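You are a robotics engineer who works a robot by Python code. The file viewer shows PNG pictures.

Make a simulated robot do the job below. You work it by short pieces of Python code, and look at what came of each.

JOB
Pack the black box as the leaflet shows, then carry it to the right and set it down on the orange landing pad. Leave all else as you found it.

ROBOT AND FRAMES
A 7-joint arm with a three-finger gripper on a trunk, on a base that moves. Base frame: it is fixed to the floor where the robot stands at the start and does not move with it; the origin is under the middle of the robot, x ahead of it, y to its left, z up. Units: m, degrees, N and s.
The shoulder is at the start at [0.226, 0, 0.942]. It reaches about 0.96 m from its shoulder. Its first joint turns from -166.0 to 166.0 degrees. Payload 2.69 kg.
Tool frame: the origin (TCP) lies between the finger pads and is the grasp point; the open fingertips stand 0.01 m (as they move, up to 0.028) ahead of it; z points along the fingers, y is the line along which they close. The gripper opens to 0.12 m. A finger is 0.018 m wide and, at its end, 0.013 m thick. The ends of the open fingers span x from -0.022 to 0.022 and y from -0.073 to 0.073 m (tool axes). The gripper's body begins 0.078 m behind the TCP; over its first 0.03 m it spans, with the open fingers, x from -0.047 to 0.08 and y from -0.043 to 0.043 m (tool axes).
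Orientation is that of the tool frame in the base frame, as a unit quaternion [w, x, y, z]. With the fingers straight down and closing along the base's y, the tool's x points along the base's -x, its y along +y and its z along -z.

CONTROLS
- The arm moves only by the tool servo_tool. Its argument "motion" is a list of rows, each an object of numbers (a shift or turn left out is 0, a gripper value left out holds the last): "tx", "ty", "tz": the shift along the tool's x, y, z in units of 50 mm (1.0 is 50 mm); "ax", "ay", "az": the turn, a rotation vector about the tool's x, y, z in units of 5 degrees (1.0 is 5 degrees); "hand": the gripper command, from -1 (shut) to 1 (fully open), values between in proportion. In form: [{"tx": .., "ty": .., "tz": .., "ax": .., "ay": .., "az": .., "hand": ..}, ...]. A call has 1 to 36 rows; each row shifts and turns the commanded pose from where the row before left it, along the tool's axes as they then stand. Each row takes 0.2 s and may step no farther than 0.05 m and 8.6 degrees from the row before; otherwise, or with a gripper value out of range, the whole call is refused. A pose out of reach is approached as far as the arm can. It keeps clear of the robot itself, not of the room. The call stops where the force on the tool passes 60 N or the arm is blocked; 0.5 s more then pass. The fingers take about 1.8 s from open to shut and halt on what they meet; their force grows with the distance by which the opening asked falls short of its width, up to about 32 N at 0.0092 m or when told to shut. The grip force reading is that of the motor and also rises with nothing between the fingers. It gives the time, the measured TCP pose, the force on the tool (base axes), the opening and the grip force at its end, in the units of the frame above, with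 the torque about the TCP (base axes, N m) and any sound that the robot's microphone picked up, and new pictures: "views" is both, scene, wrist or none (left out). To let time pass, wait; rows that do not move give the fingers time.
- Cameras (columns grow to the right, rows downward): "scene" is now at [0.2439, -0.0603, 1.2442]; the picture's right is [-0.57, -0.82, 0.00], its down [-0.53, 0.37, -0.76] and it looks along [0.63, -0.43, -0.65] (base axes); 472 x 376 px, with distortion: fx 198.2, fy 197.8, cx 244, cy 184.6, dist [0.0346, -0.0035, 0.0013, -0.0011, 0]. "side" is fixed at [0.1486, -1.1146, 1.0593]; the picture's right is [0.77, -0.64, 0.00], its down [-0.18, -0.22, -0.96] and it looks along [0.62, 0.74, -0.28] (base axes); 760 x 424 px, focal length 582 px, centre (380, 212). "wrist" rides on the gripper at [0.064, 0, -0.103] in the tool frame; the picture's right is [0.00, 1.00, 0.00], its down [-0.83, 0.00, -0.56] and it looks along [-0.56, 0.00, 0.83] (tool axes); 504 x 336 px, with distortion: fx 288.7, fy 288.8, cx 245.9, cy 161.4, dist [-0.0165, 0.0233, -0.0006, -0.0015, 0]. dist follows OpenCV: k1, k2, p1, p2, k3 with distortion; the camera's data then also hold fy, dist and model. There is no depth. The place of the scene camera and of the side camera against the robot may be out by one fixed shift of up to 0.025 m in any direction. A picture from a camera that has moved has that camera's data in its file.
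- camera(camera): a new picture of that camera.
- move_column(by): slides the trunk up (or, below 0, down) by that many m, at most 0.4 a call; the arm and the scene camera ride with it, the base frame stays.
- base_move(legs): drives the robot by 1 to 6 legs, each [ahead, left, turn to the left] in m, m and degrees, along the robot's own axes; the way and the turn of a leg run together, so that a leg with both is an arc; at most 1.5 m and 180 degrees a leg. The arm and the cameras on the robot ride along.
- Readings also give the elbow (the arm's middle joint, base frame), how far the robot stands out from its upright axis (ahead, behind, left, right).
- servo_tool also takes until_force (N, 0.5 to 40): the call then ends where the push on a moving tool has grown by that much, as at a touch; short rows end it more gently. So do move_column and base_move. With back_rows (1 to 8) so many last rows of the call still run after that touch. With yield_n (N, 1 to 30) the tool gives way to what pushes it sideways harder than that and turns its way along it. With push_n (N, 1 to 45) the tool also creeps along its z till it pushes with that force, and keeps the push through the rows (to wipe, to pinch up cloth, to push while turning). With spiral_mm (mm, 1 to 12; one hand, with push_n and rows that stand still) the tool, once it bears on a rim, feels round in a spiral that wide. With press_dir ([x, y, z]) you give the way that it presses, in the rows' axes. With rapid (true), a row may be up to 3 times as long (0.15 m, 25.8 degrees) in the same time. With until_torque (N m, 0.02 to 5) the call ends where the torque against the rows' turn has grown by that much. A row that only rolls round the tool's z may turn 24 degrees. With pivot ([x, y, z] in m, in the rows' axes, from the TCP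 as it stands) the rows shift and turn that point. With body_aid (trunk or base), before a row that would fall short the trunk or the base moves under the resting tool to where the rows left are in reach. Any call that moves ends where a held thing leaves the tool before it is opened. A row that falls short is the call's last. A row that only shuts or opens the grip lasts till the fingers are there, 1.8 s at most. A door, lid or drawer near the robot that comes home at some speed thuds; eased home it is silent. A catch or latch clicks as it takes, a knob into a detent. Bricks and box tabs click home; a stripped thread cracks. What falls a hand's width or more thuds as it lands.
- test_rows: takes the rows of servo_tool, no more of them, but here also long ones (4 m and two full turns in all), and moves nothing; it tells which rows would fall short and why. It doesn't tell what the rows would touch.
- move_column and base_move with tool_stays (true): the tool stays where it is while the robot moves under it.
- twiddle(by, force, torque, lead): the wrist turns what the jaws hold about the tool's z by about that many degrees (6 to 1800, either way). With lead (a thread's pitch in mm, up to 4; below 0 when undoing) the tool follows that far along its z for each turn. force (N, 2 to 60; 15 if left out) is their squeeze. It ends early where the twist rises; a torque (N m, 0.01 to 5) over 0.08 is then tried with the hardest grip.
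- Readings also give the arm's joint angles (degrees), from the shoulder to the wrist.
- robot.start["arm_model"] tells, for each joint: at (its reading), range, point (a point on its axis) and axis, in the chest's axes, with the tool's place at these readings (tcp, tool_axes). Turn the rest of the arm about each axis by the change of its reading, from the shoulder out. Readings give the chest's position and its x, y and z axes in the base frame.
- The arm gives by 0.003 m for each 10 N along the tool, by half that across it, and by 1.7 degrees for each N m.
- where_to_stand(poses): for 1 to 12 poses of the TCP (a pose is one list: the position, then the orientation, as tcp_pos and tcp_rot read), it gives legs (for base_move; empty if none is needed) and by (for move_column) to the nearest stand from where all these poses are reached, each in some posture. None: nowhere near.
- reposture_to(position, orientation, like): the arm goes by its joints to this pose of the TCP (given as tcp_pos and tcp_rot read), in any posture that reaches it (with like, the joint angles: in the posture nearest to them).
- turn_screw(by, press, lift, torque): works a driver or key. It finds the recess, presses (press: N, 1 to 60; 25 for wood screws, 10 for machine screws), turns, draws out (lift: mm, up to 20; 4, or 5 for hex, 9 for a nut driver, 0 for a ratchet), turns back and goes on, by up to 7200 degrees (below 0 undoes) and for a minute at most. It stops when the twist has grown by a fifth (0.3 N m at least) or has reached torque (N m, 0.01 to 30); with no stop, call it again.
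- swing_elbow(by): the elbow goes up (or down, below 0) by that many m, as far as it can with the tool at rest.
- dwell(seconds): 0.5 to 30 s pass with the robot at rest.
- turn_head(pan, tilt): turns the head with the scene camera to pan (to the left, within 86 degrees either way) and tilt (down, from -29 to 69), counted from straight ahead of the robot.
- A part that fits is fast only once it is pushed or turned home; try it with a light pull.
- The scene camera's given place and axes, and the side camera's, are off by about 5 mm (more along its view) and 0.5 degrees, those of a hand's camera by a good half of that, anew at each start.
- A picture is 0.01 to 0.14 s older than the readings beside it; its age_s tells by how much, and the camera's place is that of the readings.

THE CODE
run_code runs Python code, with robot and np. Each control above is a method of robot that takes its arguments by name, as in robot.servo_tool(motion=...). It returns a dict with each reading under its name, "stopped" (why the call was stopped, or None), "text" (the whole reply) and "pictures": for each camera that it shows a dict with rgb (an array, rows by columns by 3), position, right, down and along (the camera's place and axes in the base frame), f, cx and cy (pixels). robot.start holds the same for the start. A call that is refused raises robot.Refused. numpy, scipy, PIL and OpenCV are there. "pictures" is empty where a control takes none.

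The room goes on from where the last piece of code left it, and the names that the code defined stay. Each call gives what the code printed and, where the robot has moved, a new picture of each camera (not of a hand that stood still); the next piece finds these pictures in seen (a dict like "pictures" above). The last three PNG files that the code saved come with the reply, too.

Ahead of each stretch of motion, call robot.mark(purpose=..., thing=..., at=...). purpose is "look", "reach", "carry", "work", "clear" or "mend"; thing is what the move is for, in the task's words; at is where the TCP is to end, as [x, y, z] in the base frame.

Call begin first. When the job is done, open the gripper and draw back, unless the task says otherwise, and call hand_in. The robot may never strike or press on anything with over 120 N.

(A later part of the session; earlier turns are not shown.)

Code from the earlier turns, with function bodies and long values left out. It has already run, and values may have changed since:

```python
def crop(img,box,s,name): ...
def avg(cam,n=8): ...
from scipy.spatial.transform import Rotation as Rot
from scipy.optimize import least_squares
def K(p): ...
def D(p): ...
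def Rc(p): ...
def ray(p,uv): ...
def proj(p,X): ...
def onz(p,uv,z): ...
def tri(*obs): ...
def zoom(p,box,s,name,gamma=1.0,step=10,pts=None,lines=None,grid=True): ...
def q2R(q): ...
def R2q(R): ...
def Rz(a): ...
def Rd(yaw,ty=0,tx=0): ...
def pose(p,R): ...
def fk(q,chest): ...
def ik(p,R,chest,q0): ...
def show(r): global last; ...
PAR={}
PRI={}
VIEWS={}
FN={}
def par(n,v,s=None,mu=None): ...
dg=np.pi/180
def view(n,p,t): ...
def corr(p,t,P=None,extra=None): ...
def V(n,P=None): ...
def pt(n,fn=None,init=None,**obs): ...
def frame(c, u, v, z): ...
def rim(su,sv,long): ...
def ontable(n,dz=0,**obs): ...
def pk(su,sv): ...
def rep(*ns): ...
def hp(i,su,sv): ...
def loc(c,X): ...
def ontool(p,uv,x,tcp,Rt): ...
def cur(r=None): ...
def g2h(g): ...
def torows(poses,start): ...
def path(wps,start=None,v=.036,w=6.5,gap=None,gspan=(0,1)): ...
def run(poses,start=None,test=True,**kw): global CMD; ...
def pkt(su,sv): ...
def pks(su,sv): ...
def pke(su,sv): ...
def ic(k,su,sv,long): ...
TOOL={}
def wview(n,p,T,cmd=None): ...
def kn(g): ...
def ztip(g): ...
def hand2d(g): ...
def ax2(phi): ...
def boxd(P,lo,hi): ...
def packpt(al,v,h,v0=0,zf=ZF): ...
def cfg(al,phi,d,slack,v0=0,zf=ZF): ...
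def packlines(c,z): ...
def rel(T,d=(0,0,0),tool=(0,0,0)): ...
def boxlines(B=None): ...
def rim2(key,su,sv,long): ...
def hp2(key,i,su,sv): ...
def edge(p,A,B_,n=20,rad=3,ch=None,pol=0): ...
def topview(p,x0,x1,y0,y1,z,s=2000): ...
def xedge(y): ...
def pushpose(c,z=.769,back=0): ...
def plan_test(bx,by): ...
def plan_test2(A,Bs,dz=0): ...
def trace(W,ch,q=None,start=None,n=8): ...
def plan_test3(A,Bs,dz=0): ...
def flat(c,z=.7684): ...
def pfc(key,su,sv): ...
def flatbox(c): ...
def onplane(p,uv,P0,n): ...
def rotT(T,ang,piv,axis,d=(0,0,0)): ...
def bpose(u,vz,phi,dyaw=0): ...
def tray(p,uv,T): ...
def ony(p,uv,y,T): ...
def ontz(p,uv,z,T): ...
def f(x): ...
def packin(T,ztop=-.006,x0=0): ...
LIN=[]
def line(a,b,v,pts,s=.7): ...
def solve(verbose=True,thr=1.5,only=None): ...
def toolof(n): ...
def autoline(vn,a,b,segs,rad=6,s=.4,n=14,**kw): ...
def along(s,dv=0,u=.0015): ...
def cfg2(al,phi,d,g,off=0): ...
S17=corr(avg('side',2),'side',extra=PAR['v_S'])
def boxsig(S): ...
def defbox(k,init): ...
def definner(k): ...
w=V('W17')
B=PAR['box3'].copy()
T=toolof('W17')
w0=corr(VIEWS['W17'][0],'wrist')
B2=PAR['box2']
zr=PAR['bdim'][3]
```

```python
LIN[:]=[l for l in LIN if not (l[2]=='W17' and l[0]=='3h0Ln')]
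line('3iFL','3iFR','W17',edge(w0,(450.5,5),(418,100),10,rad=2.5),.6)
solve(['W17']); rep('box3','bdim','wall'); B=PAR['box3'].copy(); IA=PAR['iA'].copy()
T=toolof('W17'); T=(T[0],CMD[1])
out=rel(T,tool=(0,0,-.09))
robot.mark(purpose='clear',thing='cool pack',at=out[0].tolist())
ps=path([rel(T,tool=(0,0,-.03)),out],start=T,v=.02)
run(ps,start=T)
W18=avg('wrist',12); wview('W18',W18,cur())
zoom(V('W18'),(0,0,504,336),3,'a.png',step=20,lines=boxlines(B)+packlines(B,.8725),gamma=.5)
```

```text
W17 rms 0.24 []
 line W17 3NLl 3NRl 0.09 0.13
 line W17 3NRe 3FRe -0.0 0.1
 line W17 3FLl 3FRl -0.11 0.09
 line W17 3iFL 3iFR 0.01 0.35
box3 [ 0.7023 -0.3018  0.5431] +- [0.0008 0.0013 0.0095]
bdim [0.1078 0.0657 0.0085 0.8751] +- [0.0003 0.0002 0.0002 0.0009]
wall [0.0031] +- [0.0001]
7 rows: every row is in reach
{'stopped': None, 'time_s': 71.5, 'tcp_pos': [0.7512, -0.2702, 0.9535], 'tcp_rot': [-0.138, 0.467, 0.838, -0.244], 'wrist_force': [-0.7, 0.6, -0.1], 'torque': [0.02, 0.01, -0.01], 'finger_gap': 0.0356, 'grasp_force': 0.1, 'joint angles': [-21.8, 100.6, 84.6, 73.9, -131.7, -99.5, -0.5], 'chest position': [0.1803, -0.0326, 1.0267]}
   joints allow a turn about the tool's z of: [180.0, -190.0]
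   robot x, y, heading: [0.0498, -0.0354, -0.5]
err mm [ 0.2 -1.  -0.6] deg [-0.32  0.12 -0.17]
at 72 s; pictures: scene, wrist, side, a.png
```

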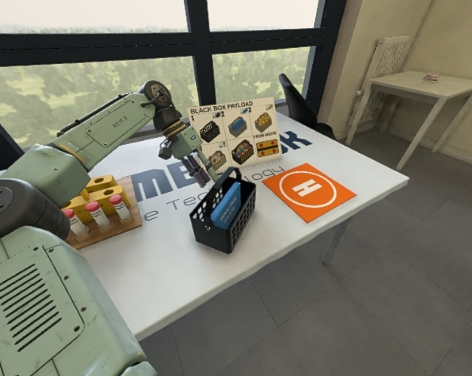

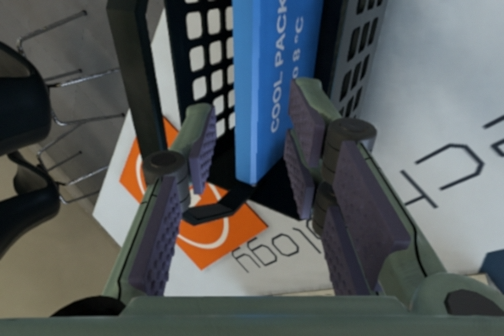

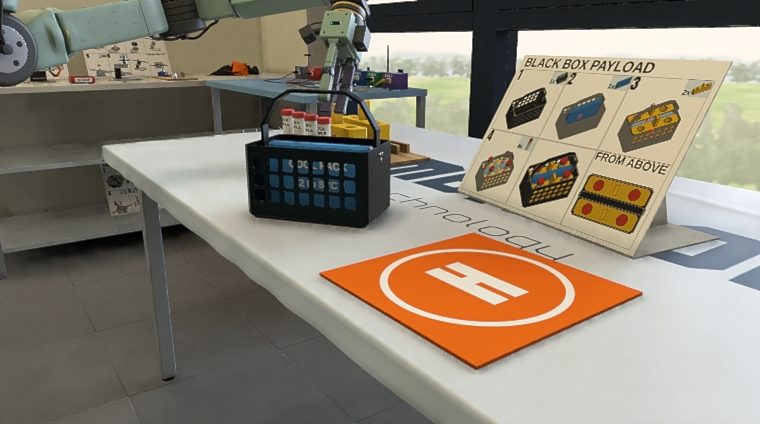

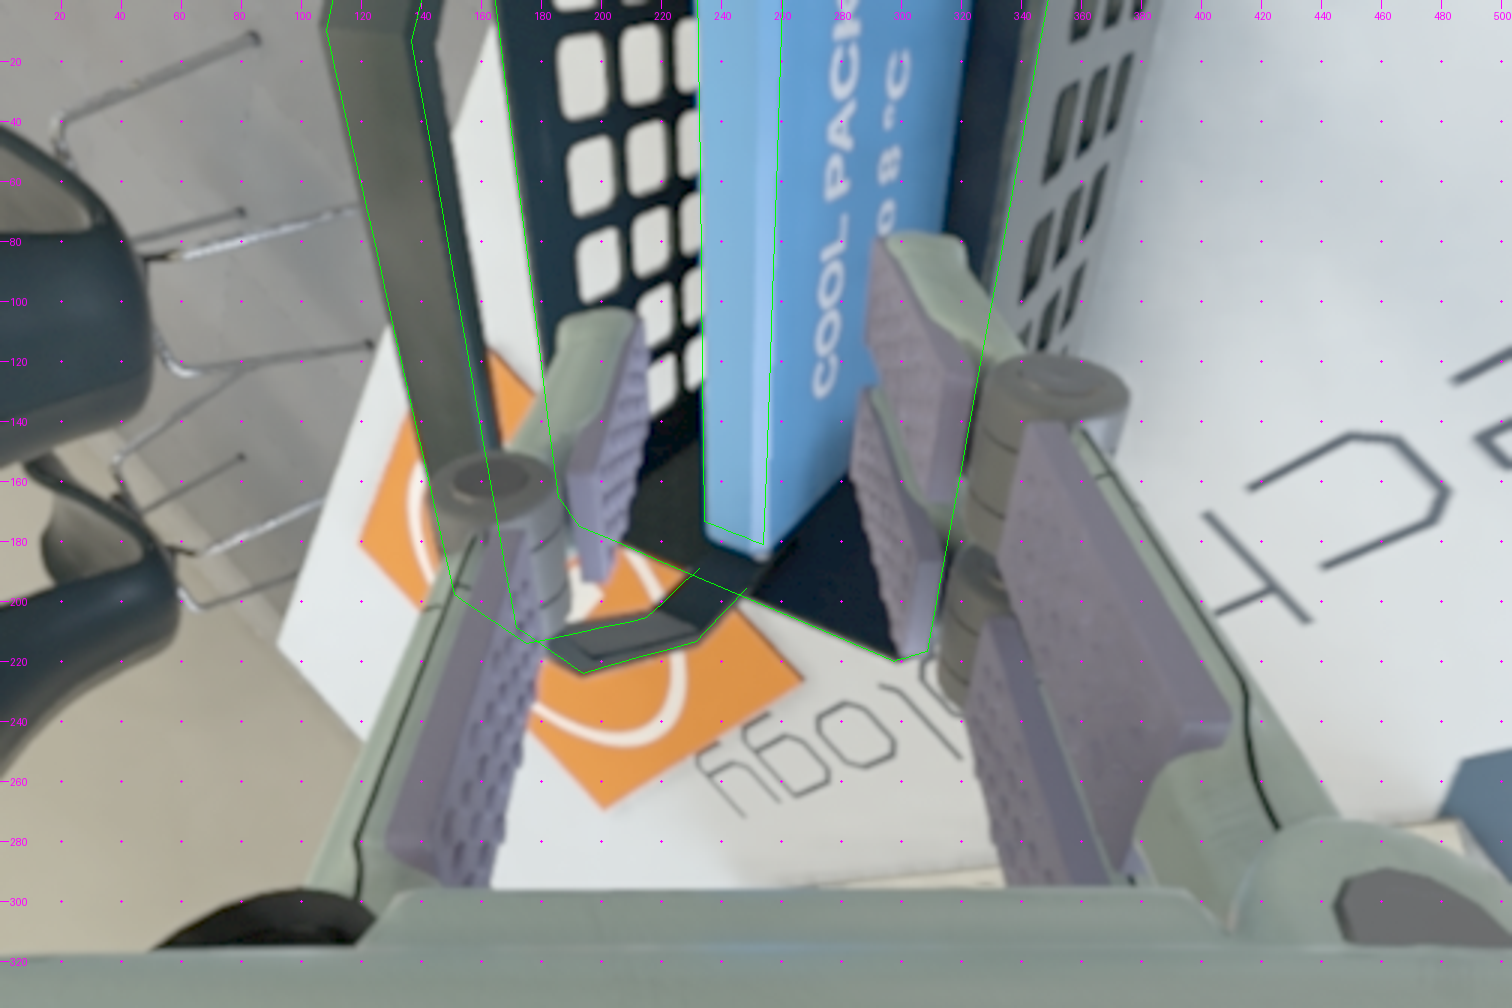

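```python
def wv(n,W,cmd=None,s=.0007):
    wview(n,W,cur(),cmd); PRI['v_'+n]=(np.zeros(6),np.array([s]*3+[.08*dg]*3))
wv('W18',W18); w=V('W18')
pt('padFL',W18=(268,226));pt('padFR',W18=(201,269.7));pt('padNR',W18=(119,180.5));pt('3FRe',W18=(298,220,1));pt('3h0Ln',W18=(108.3,10,1))
autoline('W18','3h0Ln','3h0Rn',[(20,100)],rad=3); autoline('W18','3NLl','3NRl',[(20,125)],rad=3); line('3NRe','3FRe','W18',edge(w,(255,201),(293,218),10),.5); autoline('W18','3iFL','3iFR',[(5,80)],rad=2.5)
solve(['W18']); rep('box3'); B=PAR['box3'].copy(); IA=PAR['iA'].copy()
RA=Rd(IA[2]/dg); G=frame(IA,0,0,.8945); step=np.array([.195,-.01,0])
robot.mark(purpose='reach',thing='yellow insert',at=G.tolist())
ps=path([([.785,-.17,.985],Rd(-40,0,16)),(frame(IA,0,-.015,.965)-step,RA)],start=CMD,gap=.04)
run(ps,start=CMD)
show(robot.base_move(legs=[[.195,-.008,0]]))
W19=avg('wrist',16); wv('W19',W19)
def inslines(c,z=None):
    z=PAR['idim'][1] if z is None else z; a,b,k=PAR['ish']; t=np.linspace(0,2*np.pi,17)
    return [[frame(c,u,v,z) for u,v in [(a-k,b),(a,b-k),(a,-b+k),(a-k,-b),(-a+k,-b),(-a,-b+k),(-a,b-k),(-a+k,b),(a-k,b)]],[frame(c,su*.0055,sv*.014,z+.0495) for su,sv in [(1,1),(1,-1),(-1,-1),(-1,1),(1,1)]]]+[[frame(c,s*.06+.016*np.cos(x),.016*np.sin(x),z) for x in t] for s in (1,-1)]
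zoom(V('W19'),(0,0,504,336),3,'a.png',step=20,lines=inslines(IA)+inslines(PAR['iB']))
```

```text
W18 rms 0.74 [('3h0Ln', [-2.1, 0.1])]
 line W18 3h0Ln 3h0Rn 0.29 0.14
 line W18 3NLl 3NRl -0.09 0.21
 line W18 3NRe 3FRe -0.01 0.08
 line W18 3iFL 3iFR -0.1 0.26
box3 [ 0.7024 -0.3018  0.547 ] +- [0.0006 0.0007 0.0041]
13 rows: every row is in reach
{'stopped': None, 'time_s': 74.5, 'tcp_pos': [0.7903, 0.0661, 0.9664], 'tcp_rot': [0.0, 0.048, 0.999, -0.001], 'wrist_force': [-0.4, 0.2, 0.2], 'torque': [0.02, -0.01, -0.02], 'finger_gap': 0.0395, 'grasp_force': 0.1, 'joint angles': [-60.9, 110.3, 83.2, 92.7, -110.9, -95.4, -28.9], 'chest position': [0.1803, -0.0325, 1.0261]}
   joints allow a turn about the tool's z of: [200.0, -150.0]
   robot x, y, heading: [0.0498, -0.0354, -0.5]
err mm [ 2.1 -0.6  1.4] deg [ 0.11 -0.01 -0.13]
{'stopped': None, 'time_s': 76.4, 'tcp_pos': [0.9866, 0.0597, 0.9664], 'tcp_rot': [-0.001, 0.047, 0.999, 0.0], 'wrist_force': [1.1, -0.4, -0.3], 'torque': [-0.01, 0.01, -0.01], 'finger_gap': 0.0395, 'grasp_force': 0.0, 'joint angles': [-61.0, 110.3, 83.2, 92.9, -110.8, -95.4, -29.0], 'chest position': [0.3787, -0.0406, 1.0265]}
   robot x, y, heading: [0.2543, -0.0402, -0.2]
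at 76 s; pictures: scene, wrist, side, a.png
```

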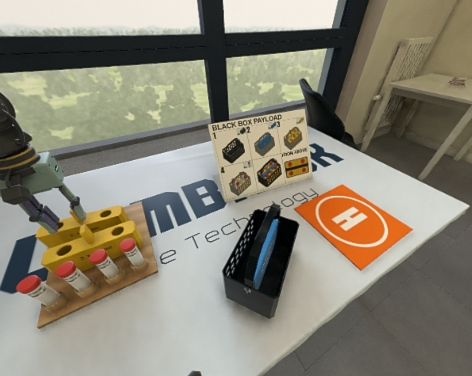

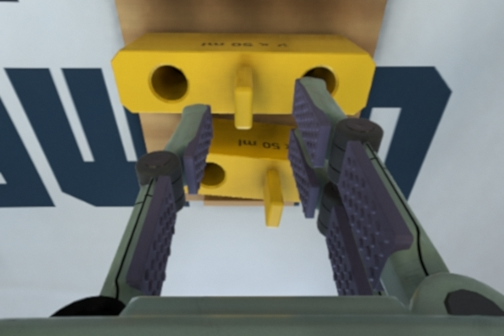

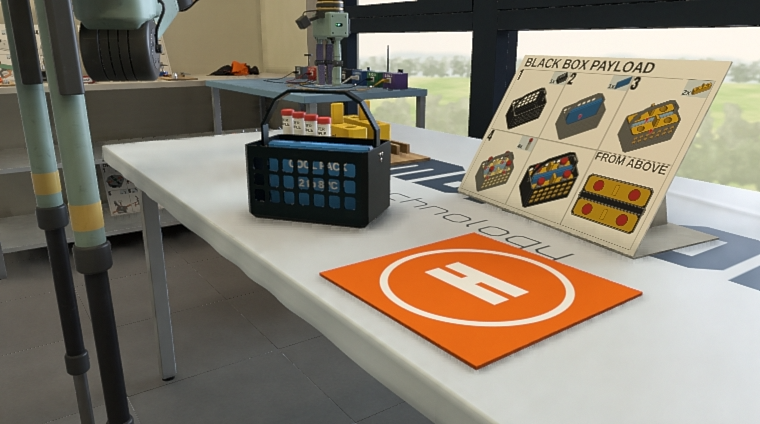

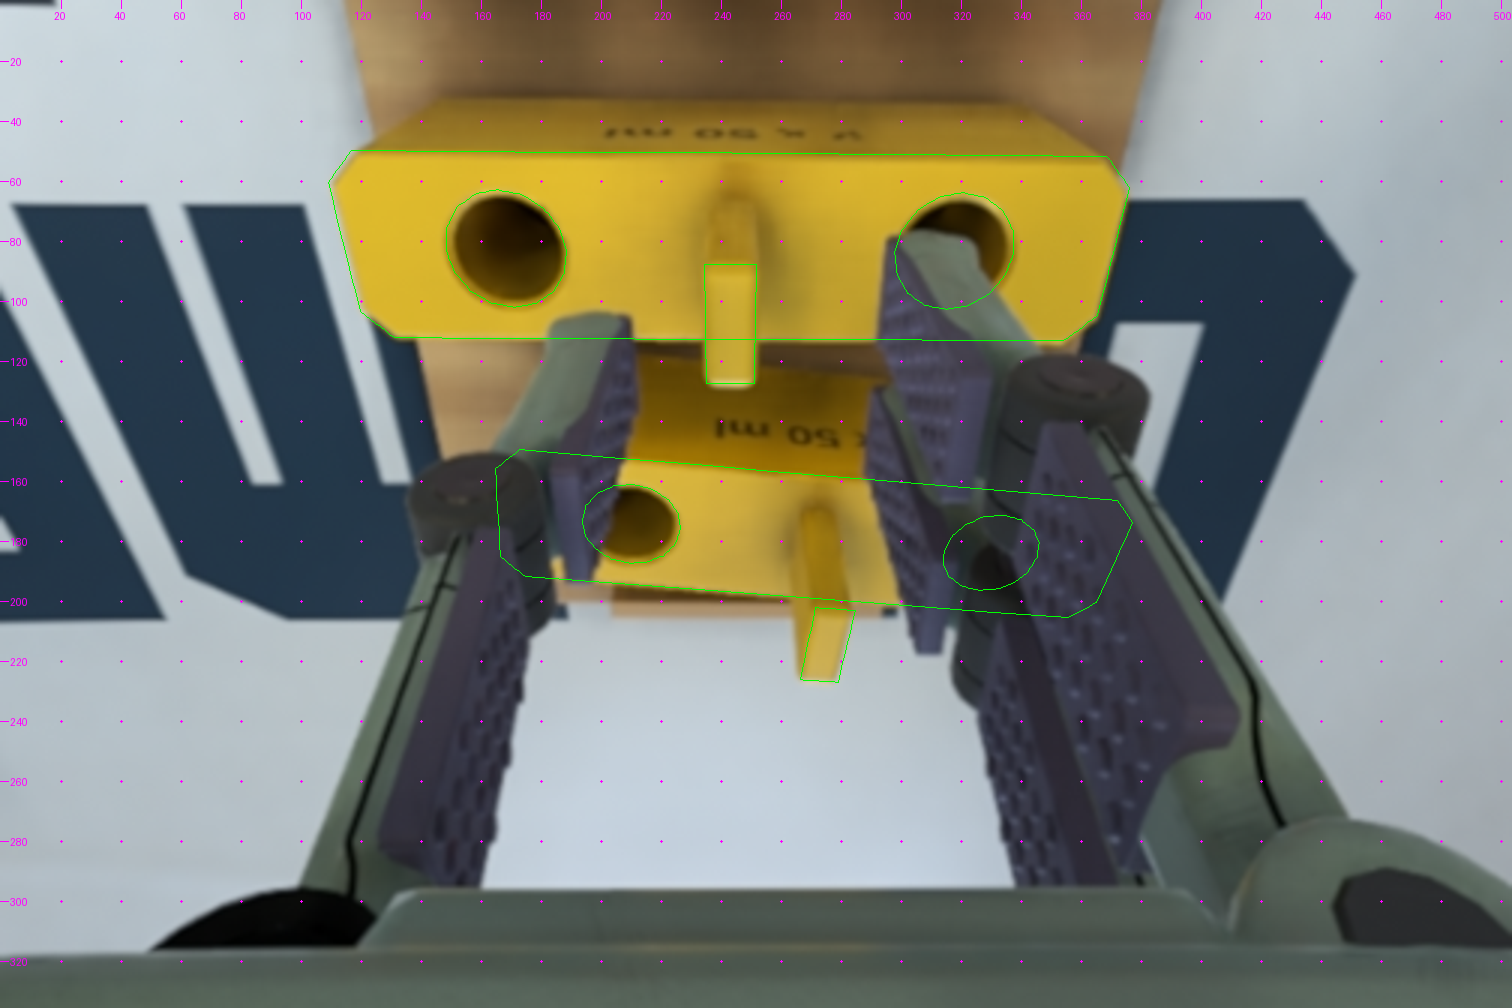

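```python
def seg(vn,a,b,rng=((.1,.9),),rad=3,s=.5,n=10,**kw):
    w=V(vn); A,B_=FN[a](PAR),FN[b](PAR); pts=[]
    for lo,hi in rng:
        Q=proj(w,[A+(B_-A)*lo,A+(B_-A)*hi]); pts.append(edge(w,Q[0],Q[1],n,rad,**kw))
    pts=np.concatenate(pts); line(a,b,vn,pts,s); return pts
for k in 'AB':
    for nm,su,sv,lg in [('NLl',1,-1,1),('NLe',1,-1,0),('FLl',1,1,1),('FLe',1,1,0),('NRl',-1,-1,1),('NRe',-1,-1,0),('FRl',-1,1,1),('FRe',-1,1,0)]: FN[k+'_'+nm]=ic(k,su,sv,lg)
seg('W19','A_NRl','A_NLl'); seg('W19','A_FRl','A_FLl',((.38,.44),(.57,.69))); seg('W19','A_NRe','A_FRe'); seg('W19','A_NLe','A_FLe')
seg('W19','B_NRl','B_NLl',((.2,.55),)); seg('W19','B_FRl','B_FLl',((.18,.47),))
pt('hAR',W19=(169.3,82.7)); pt('tabA',W19=(243.1,108.8)); pt('tabB',W19=(275,215))
solve(['W19']); rep('v_W19','iA','iB','idim','ish'); IA=PAR['iA'].copy(); T=toolof('W19')
RA=Rd(IA[2]/dg); G=frame(IA,0,0,.8945)
ps=path([(frame(IA,0,0,.93),RA),(G,RA)],start=T,v=.025,gap=.026)
run(ps,start=T)
W20=avg('wrist',16); wv('W20',W20)
zoom(V('W20'),(0,0,504,336),3,'a.png',step=20,lines=inslines(IA)+inslines(PAR['iB']))
```

```text
W19 rms 0.42 []
 line W19 A_NRl A_NLl 0.17 0.64
 line W19 A_FRl A_FLl 0.22 0.14
 line W19 A_NRe A_FRe -0.21 0.21
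 line W19 A_NLe A_FLe -0.1 0.08
 line W19 B_NRl B_NLl 0.12 0.39
 line W19 B_FRl B_FLl 0.13 0.14
v_W19 [-0.0002 -0.0001 -0.0004 -0.0005  0.0004  0.0009] +- [0.0005 0.0005 0.0005 0.0013 0.0013 0.0014]
iA [ 0.9984  0.0553 -0.1017] +- [0.0004 0.0004 0.0035]
iB [ 1.0972  0.073  -0.1961] +- [0.0005 0.0005 0.0024]
idim [0.0599 0.8442 0.8936] +- [0.0002 0.001  0.001 ]
ish [0.1028 0.0253 0.0078] +- [0.0003 0.0002 0.0002]
5 rows: every row is in reach
{'stopped': None, 'time_s': 77.7, 'tcp_pos': [1.0008, 0.0556, 0.8933], 'tcp_rot': [-0.002, 0.05, 0.999, 0.001], 'wrist_force': [0.4, -0.3, 0.2], 'torque': [0.02, 0.03, 0.01], 'finger_gap': 0.0257, 'grasp_force': 0.1, 'joint angles': [-58.9, 104.8, 88.8, 94.3, -105.0, -90.2, -30.0], 'chest position': [0.3792, -0.0406, 1.026]}
   joints allow a turn about the tool's z of: [200.0, -150.0]
   robot x, y, heading: [0.2534, -0.0369, -0.3]
err mm [ 2.4  0.3 -1.2] deg [-0.1   0.23 -0.1 ]
at 78 s; pictures: scene, wrist, side, a.png
```

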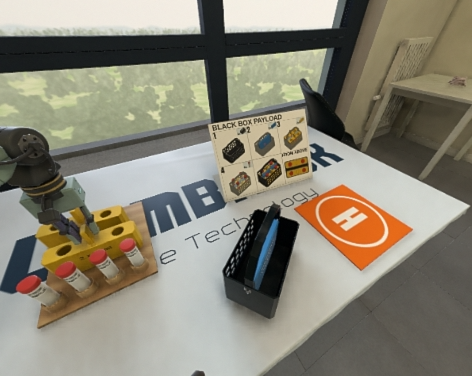

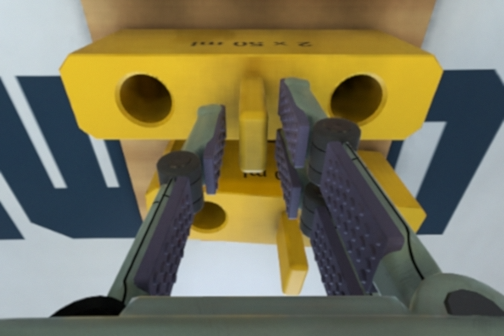

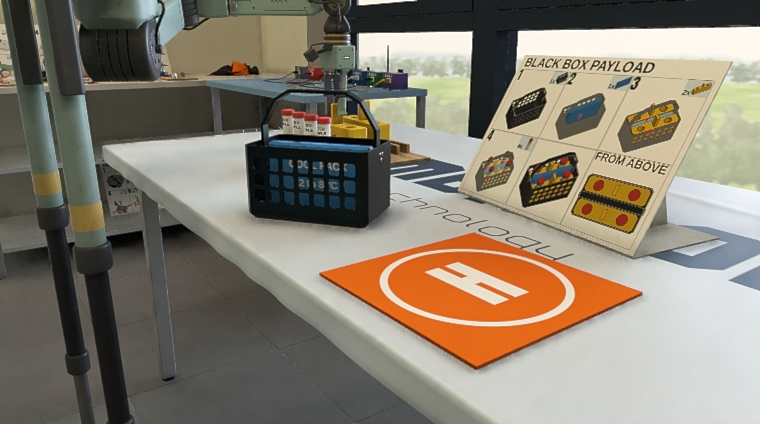

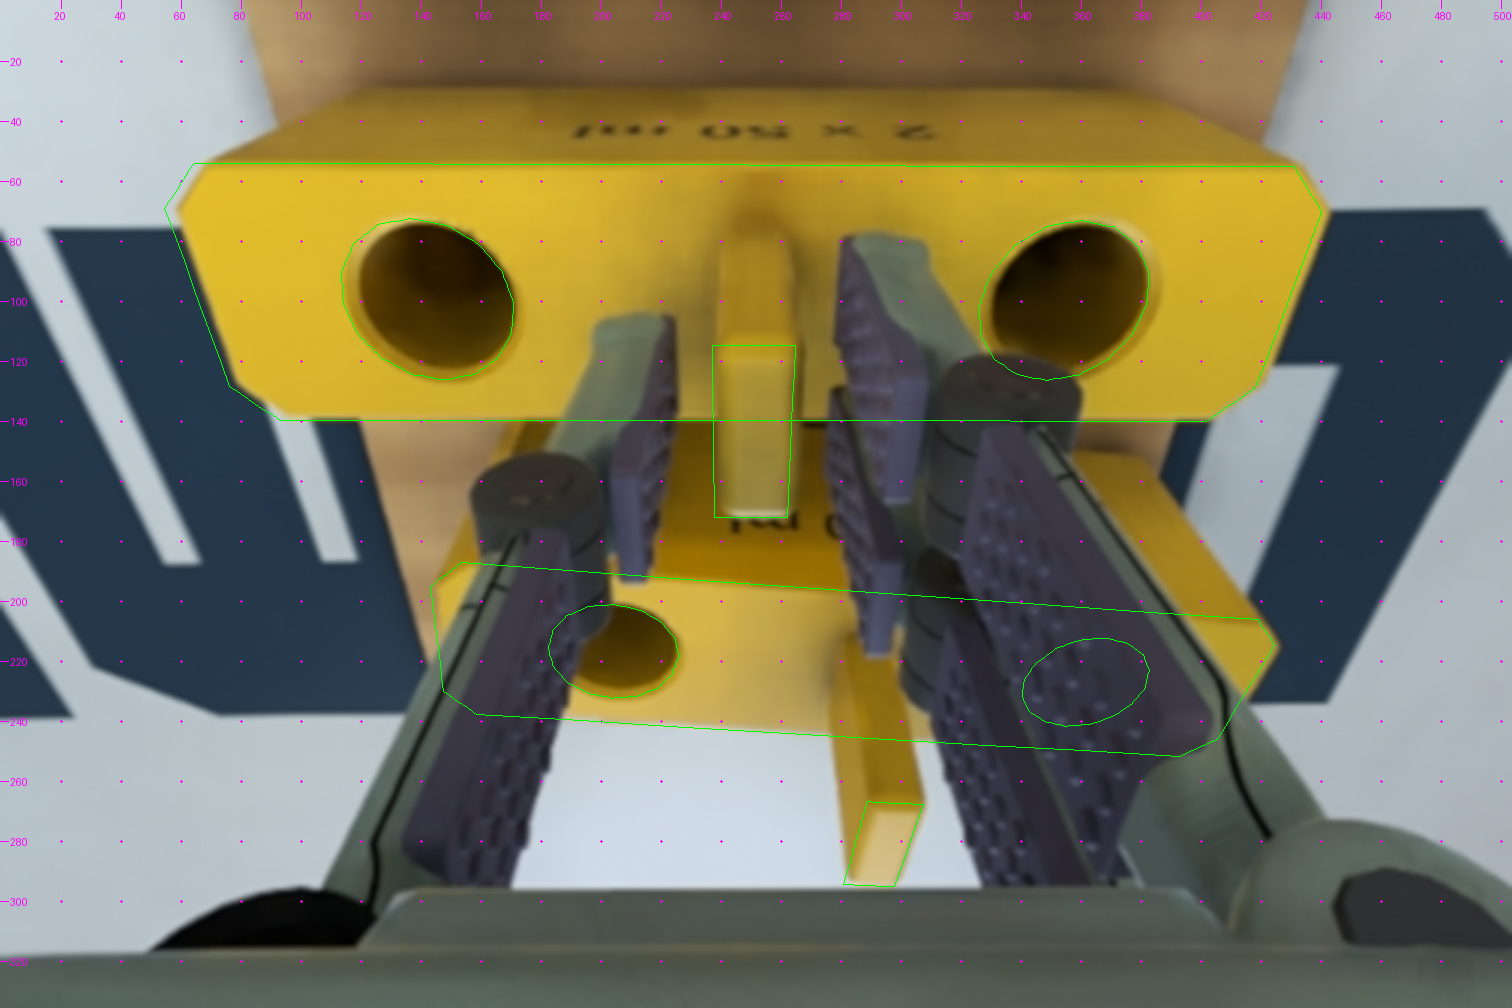

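```python
def insedges(vn,k,rad=5):
    seg(vn,k+'_NRl',k+'_NLl',((.05,.4),(.6,.95)),rad=rad); seg(vn,k+'_FRl',k+'_FLl',((.02,.2),(.89,.98)),rad=rad); seg(vn,k+'_NRe',k+'_FRe',rad=rad+1); seg(vn,k+'_NLe',k+'_FLe',rad=rad+1)
insedges('W20','A'); pt('tabA',W20=(253.3,143.8,.7)); pt('tabB',W20=(294.3,281.5,.7))
solve(['W20']); rep('v_W20','iA','idim','ish'); IA=PAR['iA'].copy(); T=toolof('W20'); print(loc(IA,T[0]))
G=(frame(IA,0,0,.8945),CMD[1]); T=(T[0],CMD[1])
run([G+(None,),G+(-1.,),G+(-1.,),G+(-1.,),G+(-1.,)],start=T,test=False)
W21=avg('wrist',16); wv('W21',W21)
```

```text
W20 rms 0.55 []
 line W20 A_NRl A_NLl 0.07 0.78
 line W20 A_FRl A_FLl -0.02 0.35
 line W20 A_NRe A_FRe -0.16 0.13
 line W20 A_NLe A_FLe -0.18 0.23
v_W20 [-0.0009  0.0001  0.0001 -0.0001  0.0012  0.001 ] +- [0.0005 0.0004 0.0004 0.0013 0.0014 0.0013]
iA [ 0.9983  0.0556 -0.1002] +- [0.0004 0.0004 0.0023]
idim [0.06   0.8441 0.8934] +- [0.0002 0.0009 0.0009]
ish [0.1029 0.0253 0.0077] +- [0.0002 0.0001 0.0002]
[-0.0004  0.0022  0.8938]
{'stopped': None, 'time_s': 79.4, 'tcp_pos': [0.9991, 0.0578, 0.8947], 'tcp_rot': [-0.002, 0.05, 0.999, 0.0], 'wrist_force': [-0.3, 0.7, -0.1], 'torque': [-0.03, 0.0, -0.03], 'finger_gap': 0.0119, 'grasp_force': 31.6, 'joint angles': [-59.3, 104.9, 88.6, 94.7, -105.1, -90.3, -30.0], 'chest position': [0.3792, -0.0406, 1.026]}
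   mean force: [0.15, 0.22, -0.19]
   joints allow a turn about the tool's z of: [200.0, -150.0]
   robot x, y, heading: [0.2534, -0.0369, -0.3]
err mm [0.8 2.2 0.2] deg [ 0.01  0.23 -0.1 ]
at 79 s; pictures: scene, wrist, side
```

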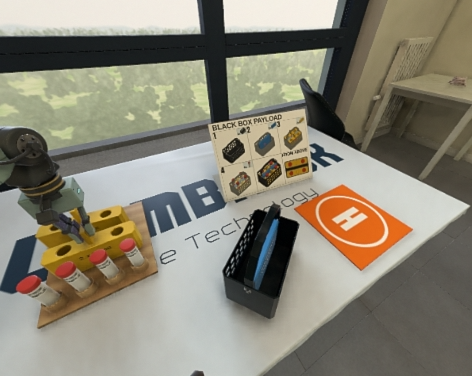

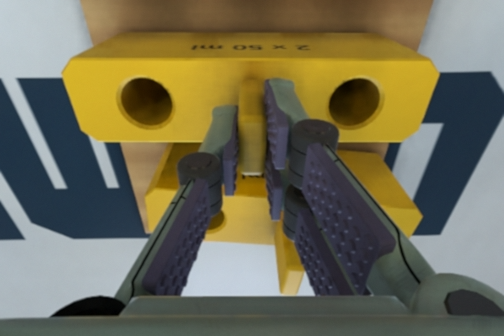

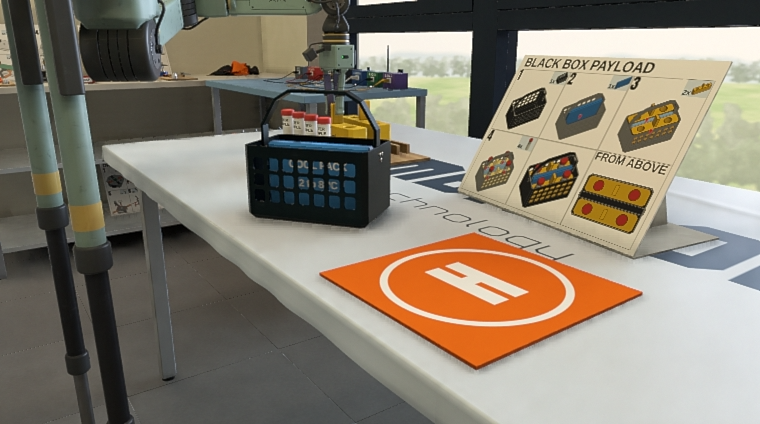

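```python
RB=Rd(B[2]/dg)
robot.mark(purpose='carry',thing='yellow insert',at=frame(B,0,.0366,.889).tolist())
ps=path([rel(CMD,(0,0,.04)),([.985,-.04,1.022],Rd(2)),(frame(B,.005,.115,1.035),Rd(B[2]/dg-1)),(frame(B,0,.042,1.024),RB)],start=CMD,v=.028)
run(ps,start=CMD)
W22=avg('wrist',20); wv('W22',W22); C22=avg('scene',3); S22=corr(avg('side',2),'side',extra=PAR['v_S'])
zoom(V('W22'),(0,0,504,336),3,'a.png',step=20,lines=boxlines(B),gamma=.6)
zoom(S22,(235,10,420,240),5,'b.png',step=20,gamma=.7)
```

```text
21 rows: every row is in reach
{'stopped': None, 'time_s': 84.1, 'tcp_pos': [0.7379, -0.2771, 1.0259], 'tcp_rot': [0.001, -0.271, 0.963, 0.0], 'wrist_force': [0.4, 0.4, -1.2], 'torque': [-0.01, 0.0, -0.02], 'finger_gap': 0.0119, 'grasp_force': 32.0, 'joint angles': [-25.6, 112.7, 63.0, 119.8, -123.4, -100.0, -134.3], 'chest position': [0.3796, -0.0411, 1.0263]}
   joints allow a turn about the tool's z of: [310.0, -40.0]
   robot x, y, heading: [0.2534, -0.0369, -0.3]
err mm [-0.4  2.8  1.9] deg [ 0.03 -0.11 -0.09]
at 84 s; pictures: scene, wrist, side, a.png, b.png
```

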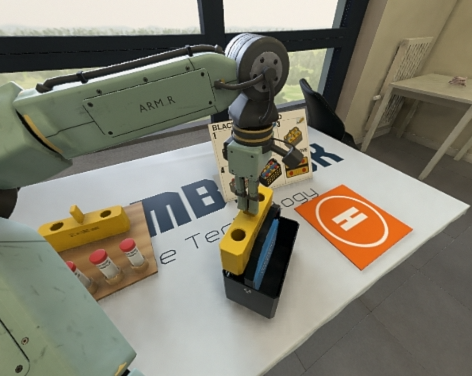

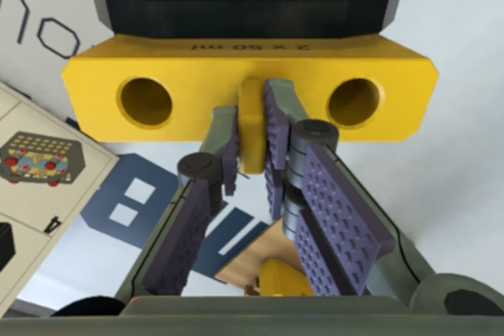

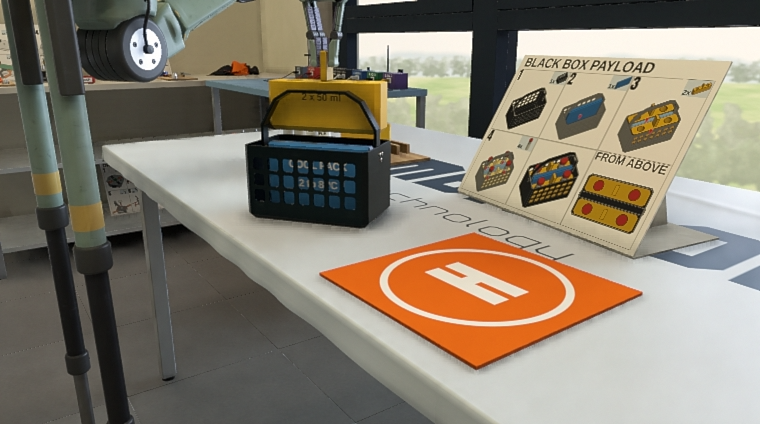

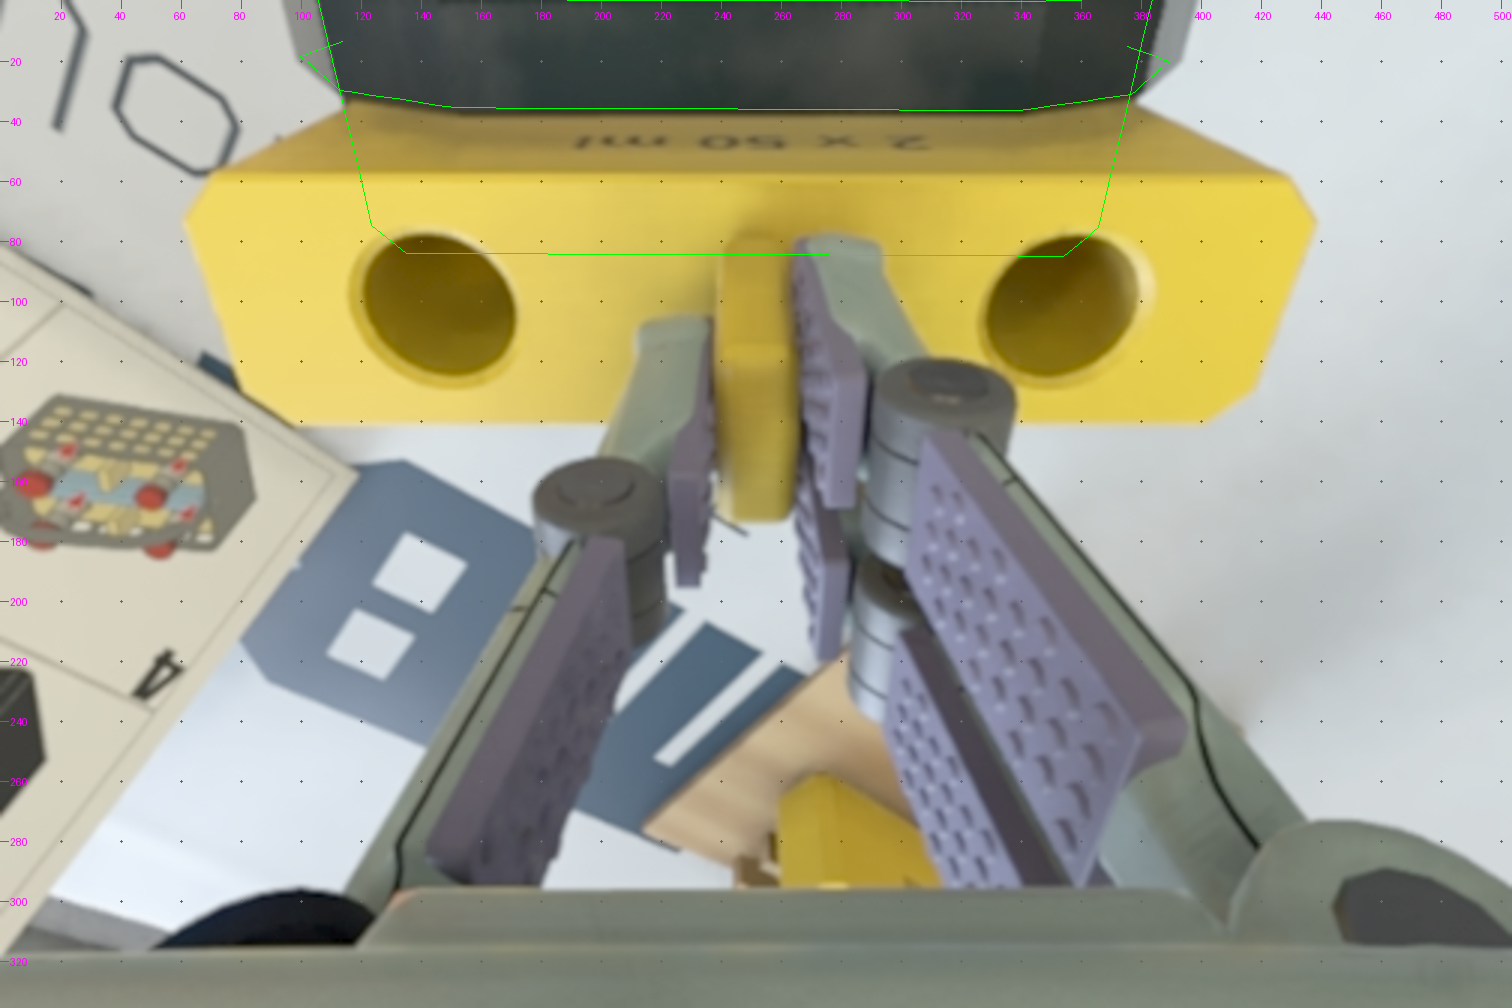

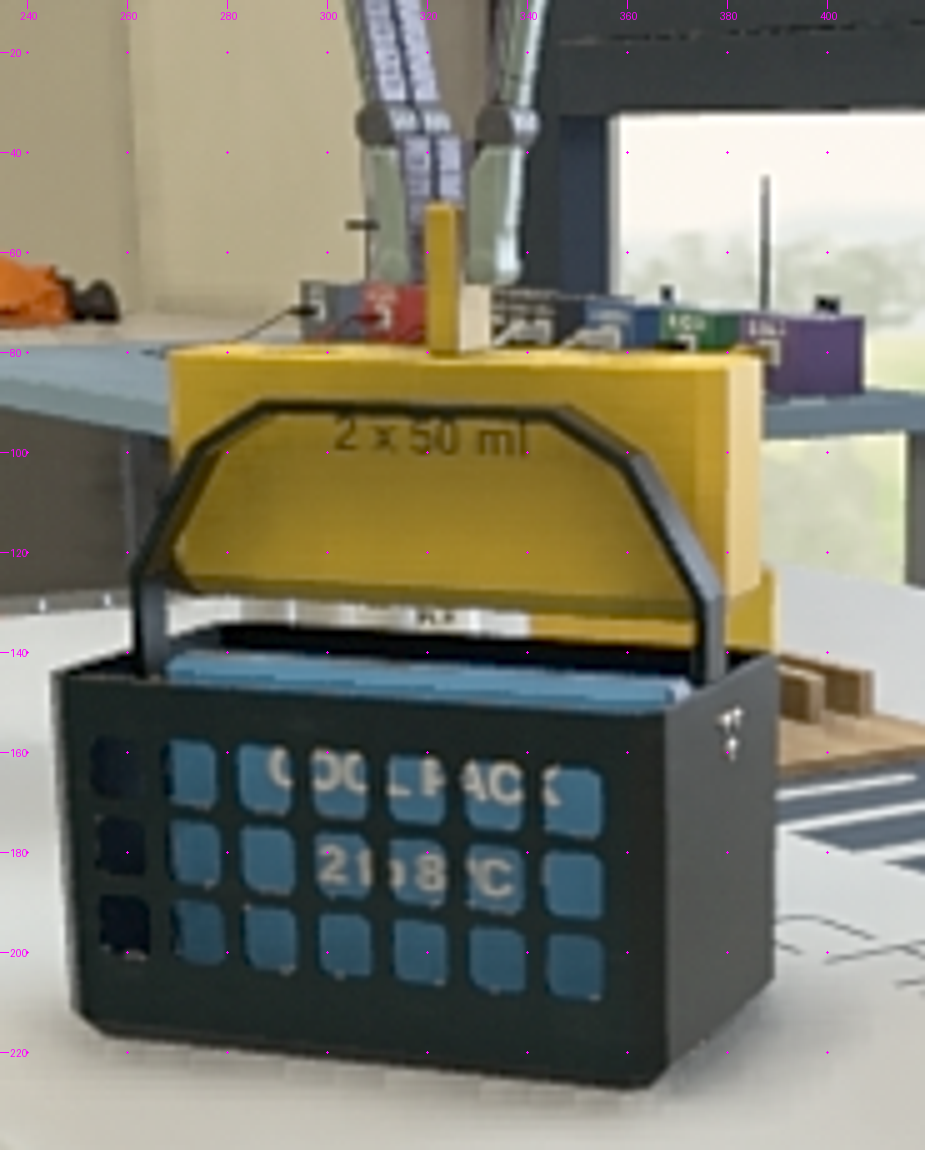

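```python
def inhand(vn):
    """insert's top centre and yaw in tool axes"""
    w=corr(VIEWS[vn][0],'wrist'); T=TOOL[vn]; a,b,k=PAR['ish']; x=np.array([0,0,.0505,0.])
    def P3(x,u,v): 
        c,s=np.cos(x[3]),np.sin(x[3]); return T[0]+T[1]@np.array([x[0]-v*c-u*s,x[1]-v*s+u*c,x[2]])
    E=[((-.085,-b),(-.02,-b)),((.02,-b),(.085,-b)),((-.09,b),(-.06,b)),((.07,b),(.09,b)),((-a,-.014),(-a,.014)),((a,-.014),(a,.014))]
    for rad in (6,2.5):
        pts=[edge(w,*proj(w,[P3(x,*e[0]),P3(x,*e[1])]),10,rad) for e in E]
        def f(x):
            r=[]
            for e,q in zip(E,pts):
                A,B_=proj(w,[P3(x,*e[0]),P3(x,*e[1])]); d=(B_-A)/np.linalg.norm(B_-A); r+=list((q-A)@[-d[1],d[0]])
            return np.array(r)
        s=least_squares(f,x,x_scale=[.001,.001,.001,.01],loss='soft_l1',f_scale=.5); x=s.x
    print(vn,'in hand mm',(x[:3]*1000).round(2),'yaw',round(x[3]/dg,2),'rms',s.fun.std().round(2)); return x
inhand('W21'); H=inhand('W22')
w=V('W22'); zoom(w,(85,0,165,60),9,'a.png',gamma=.6,step=5); zoom(w,(330,0,410,60),9,'b.png',gamma=.6,step=5)
e=[loc(B,onz(w,q,PAR['hd'][2])) for q in edge(w,(160,37.5),(330,37.5),12)]; e=np.array(e); print('handle far edge v,slope',np.polyfit(e[:,0],e[:,1],1)[::-1]*[1000,1/dg],PAR['hd'])
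l=np.mean([loc(B,onz(w,q,.9016)) for q in edge(w,(397,3),(393.5,16),6)],0); r=np.mean([loc(B,onz(w,q,.9016)) for q in edge(w,(94,3),(98,16),6)],0); print(l,r)
T=TOOL['W22']; print('insert',loc(B,T[0]+T[1]@H[:3]),loc(B,T[0]+T[1]@(H[:3]+[0,0,.085])),Rot.from_matrix(RB.T@T[1]).as_rotvec(degrees=True))
view('C22',C22,'scene'); zoom(V('C22'),(205,170,315,330),7,'c.png',gamma=.6,lines=boxlines(B))
```

```text
W21 in hand mm [-0.52  0.29 51.02] yaw 0.13 rms 0.67
W22 in hand mm [-0.22  0.2  51.54] yaw -0.12 rms 0.33
handle far edge v,slope [ 9.9921 -0.2981] [0.0087 0.0512 0.9623 0.0783 0.9458 0.1042 0.9017]
[0.1074 0.0022 0.9016] [-0.1054  0.0032  0.9016]
insert [0.0029 0.0423 0.9744] [0.0029 0.0425 0.8894] [ 0.0309 -0.1103 -0.0942]
at 84 s; pictures: a.png, b.png, c.png
```

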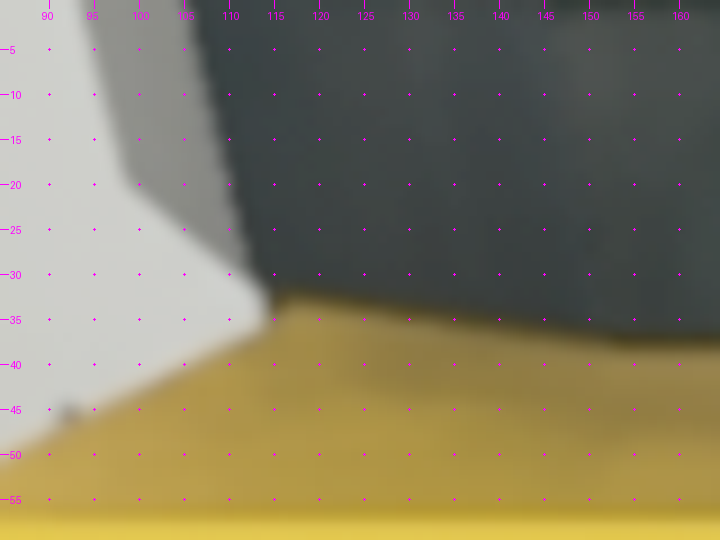

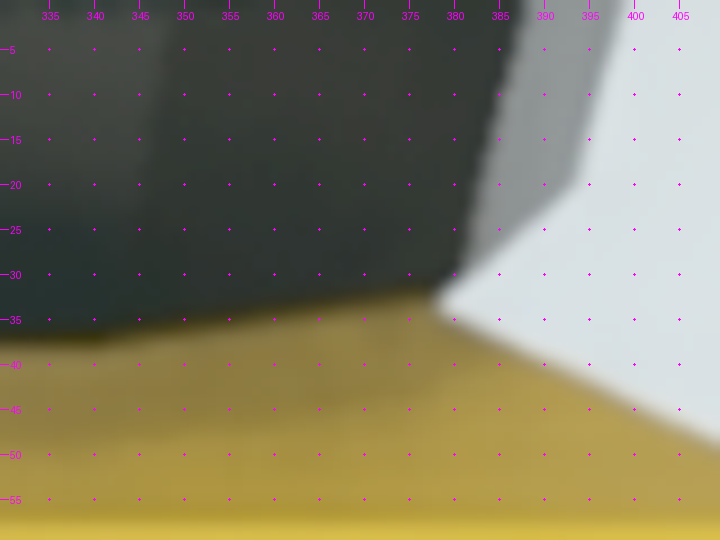

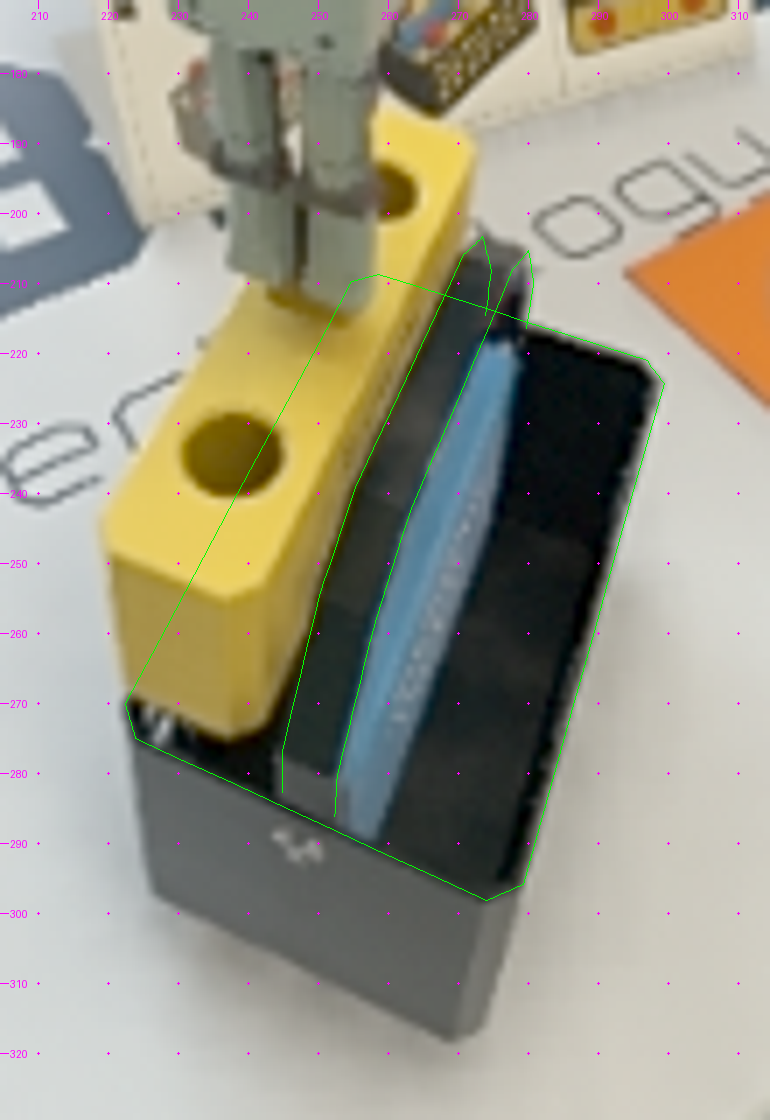

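```python
def bvec(u,v,z): return frame(B,u,v,z)-frame(B,0,0,0)
ps=path([rel(CMD,bvec(-.0019,-.0046,-.007)),rel(CMD,bvec(-.0019,-.0046,-.016))],start=CMD,v=.006)
run(ps,start=CMD,test=False,until_force=4)
W23=avg('wrist',16); wv('W23',W23); H=inhand('W23'); w=V('W23'); T=TOOL['W23']
def handle_edge(w,sv,rad=6):
    Q=proj(w,[frame(B,-.045,sv*.0088,.9618),frame(B,.045,sv*.0088,.9618)])
    e=np.array([loc(B,onz(w,q,.9618)) for q in edge(w,Q[0],Q[1],14,rad)]); return np.polyfit(e[:,0],e[:,1],1)[::-1]*[1000,1/dg]
print('handle',handle_edge(w,1))
print('insert',loc(B,T[0]+T[1]@H[:3]),loc(B,T[0]+T[1]@(H[:3]+[0,0,.085])),Rot.from_matrix(RB.T@T[1]).as_rotvec(degrees=True))
zoom(w,(0,0,504,170),3,'a.png',step=20,lines=boxlines(B),gamma=.6)
zoom(avg('scene',2),(205,170,315,330),7,'c.png',gamma=.6); print(boxsig(S17),boxsig(avg('side',2)))
```

```text
{'stopped': None, 'time_s': 85.4, 'tcp_pos': [0.7341, -0.2836, 1.0081], 'tcp_rot': [0.002, -0.271, 0.963, 0.0], 'wrist_force': [-0.2, 0.1, -0.9], 'torque': [0.02, -0.06, 0.0], 'finger_gap': 0.0119, 'grasp_force': 31.1, 'joint angles': [-24.7, 112.0, 65.0, 121.3, -121.8, -98.2, -135.4], 'chest position': [0.3796, -0.0412, 1.0263]}
   joints allow a turn about the tool's z of: [310.0, -40.0]
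   robot x, y, heading: [0.2534, -0.0369, -0.3]
err mm [-1.3  0.4  0.1] deg [ 0.06 -0.22 -0.09]
W23 in hand mm [-0.45  0.24 51.68] yaw -0.14 rms 1.07
handle [11.7772 -0.011 ]
insert [-0.001   0.0373  0.9566] [-0.0011  0.0376  0.8716] [ 0.0619 -0.2206 -0.0942]
[246.5166 389.4398 219.1239 226.0212 367.7583] [246.5166 389.4398 219.1239 226.0212 367.8   ]
at 85 s; pictures: scene, wrist, side, a.png, c.png
```

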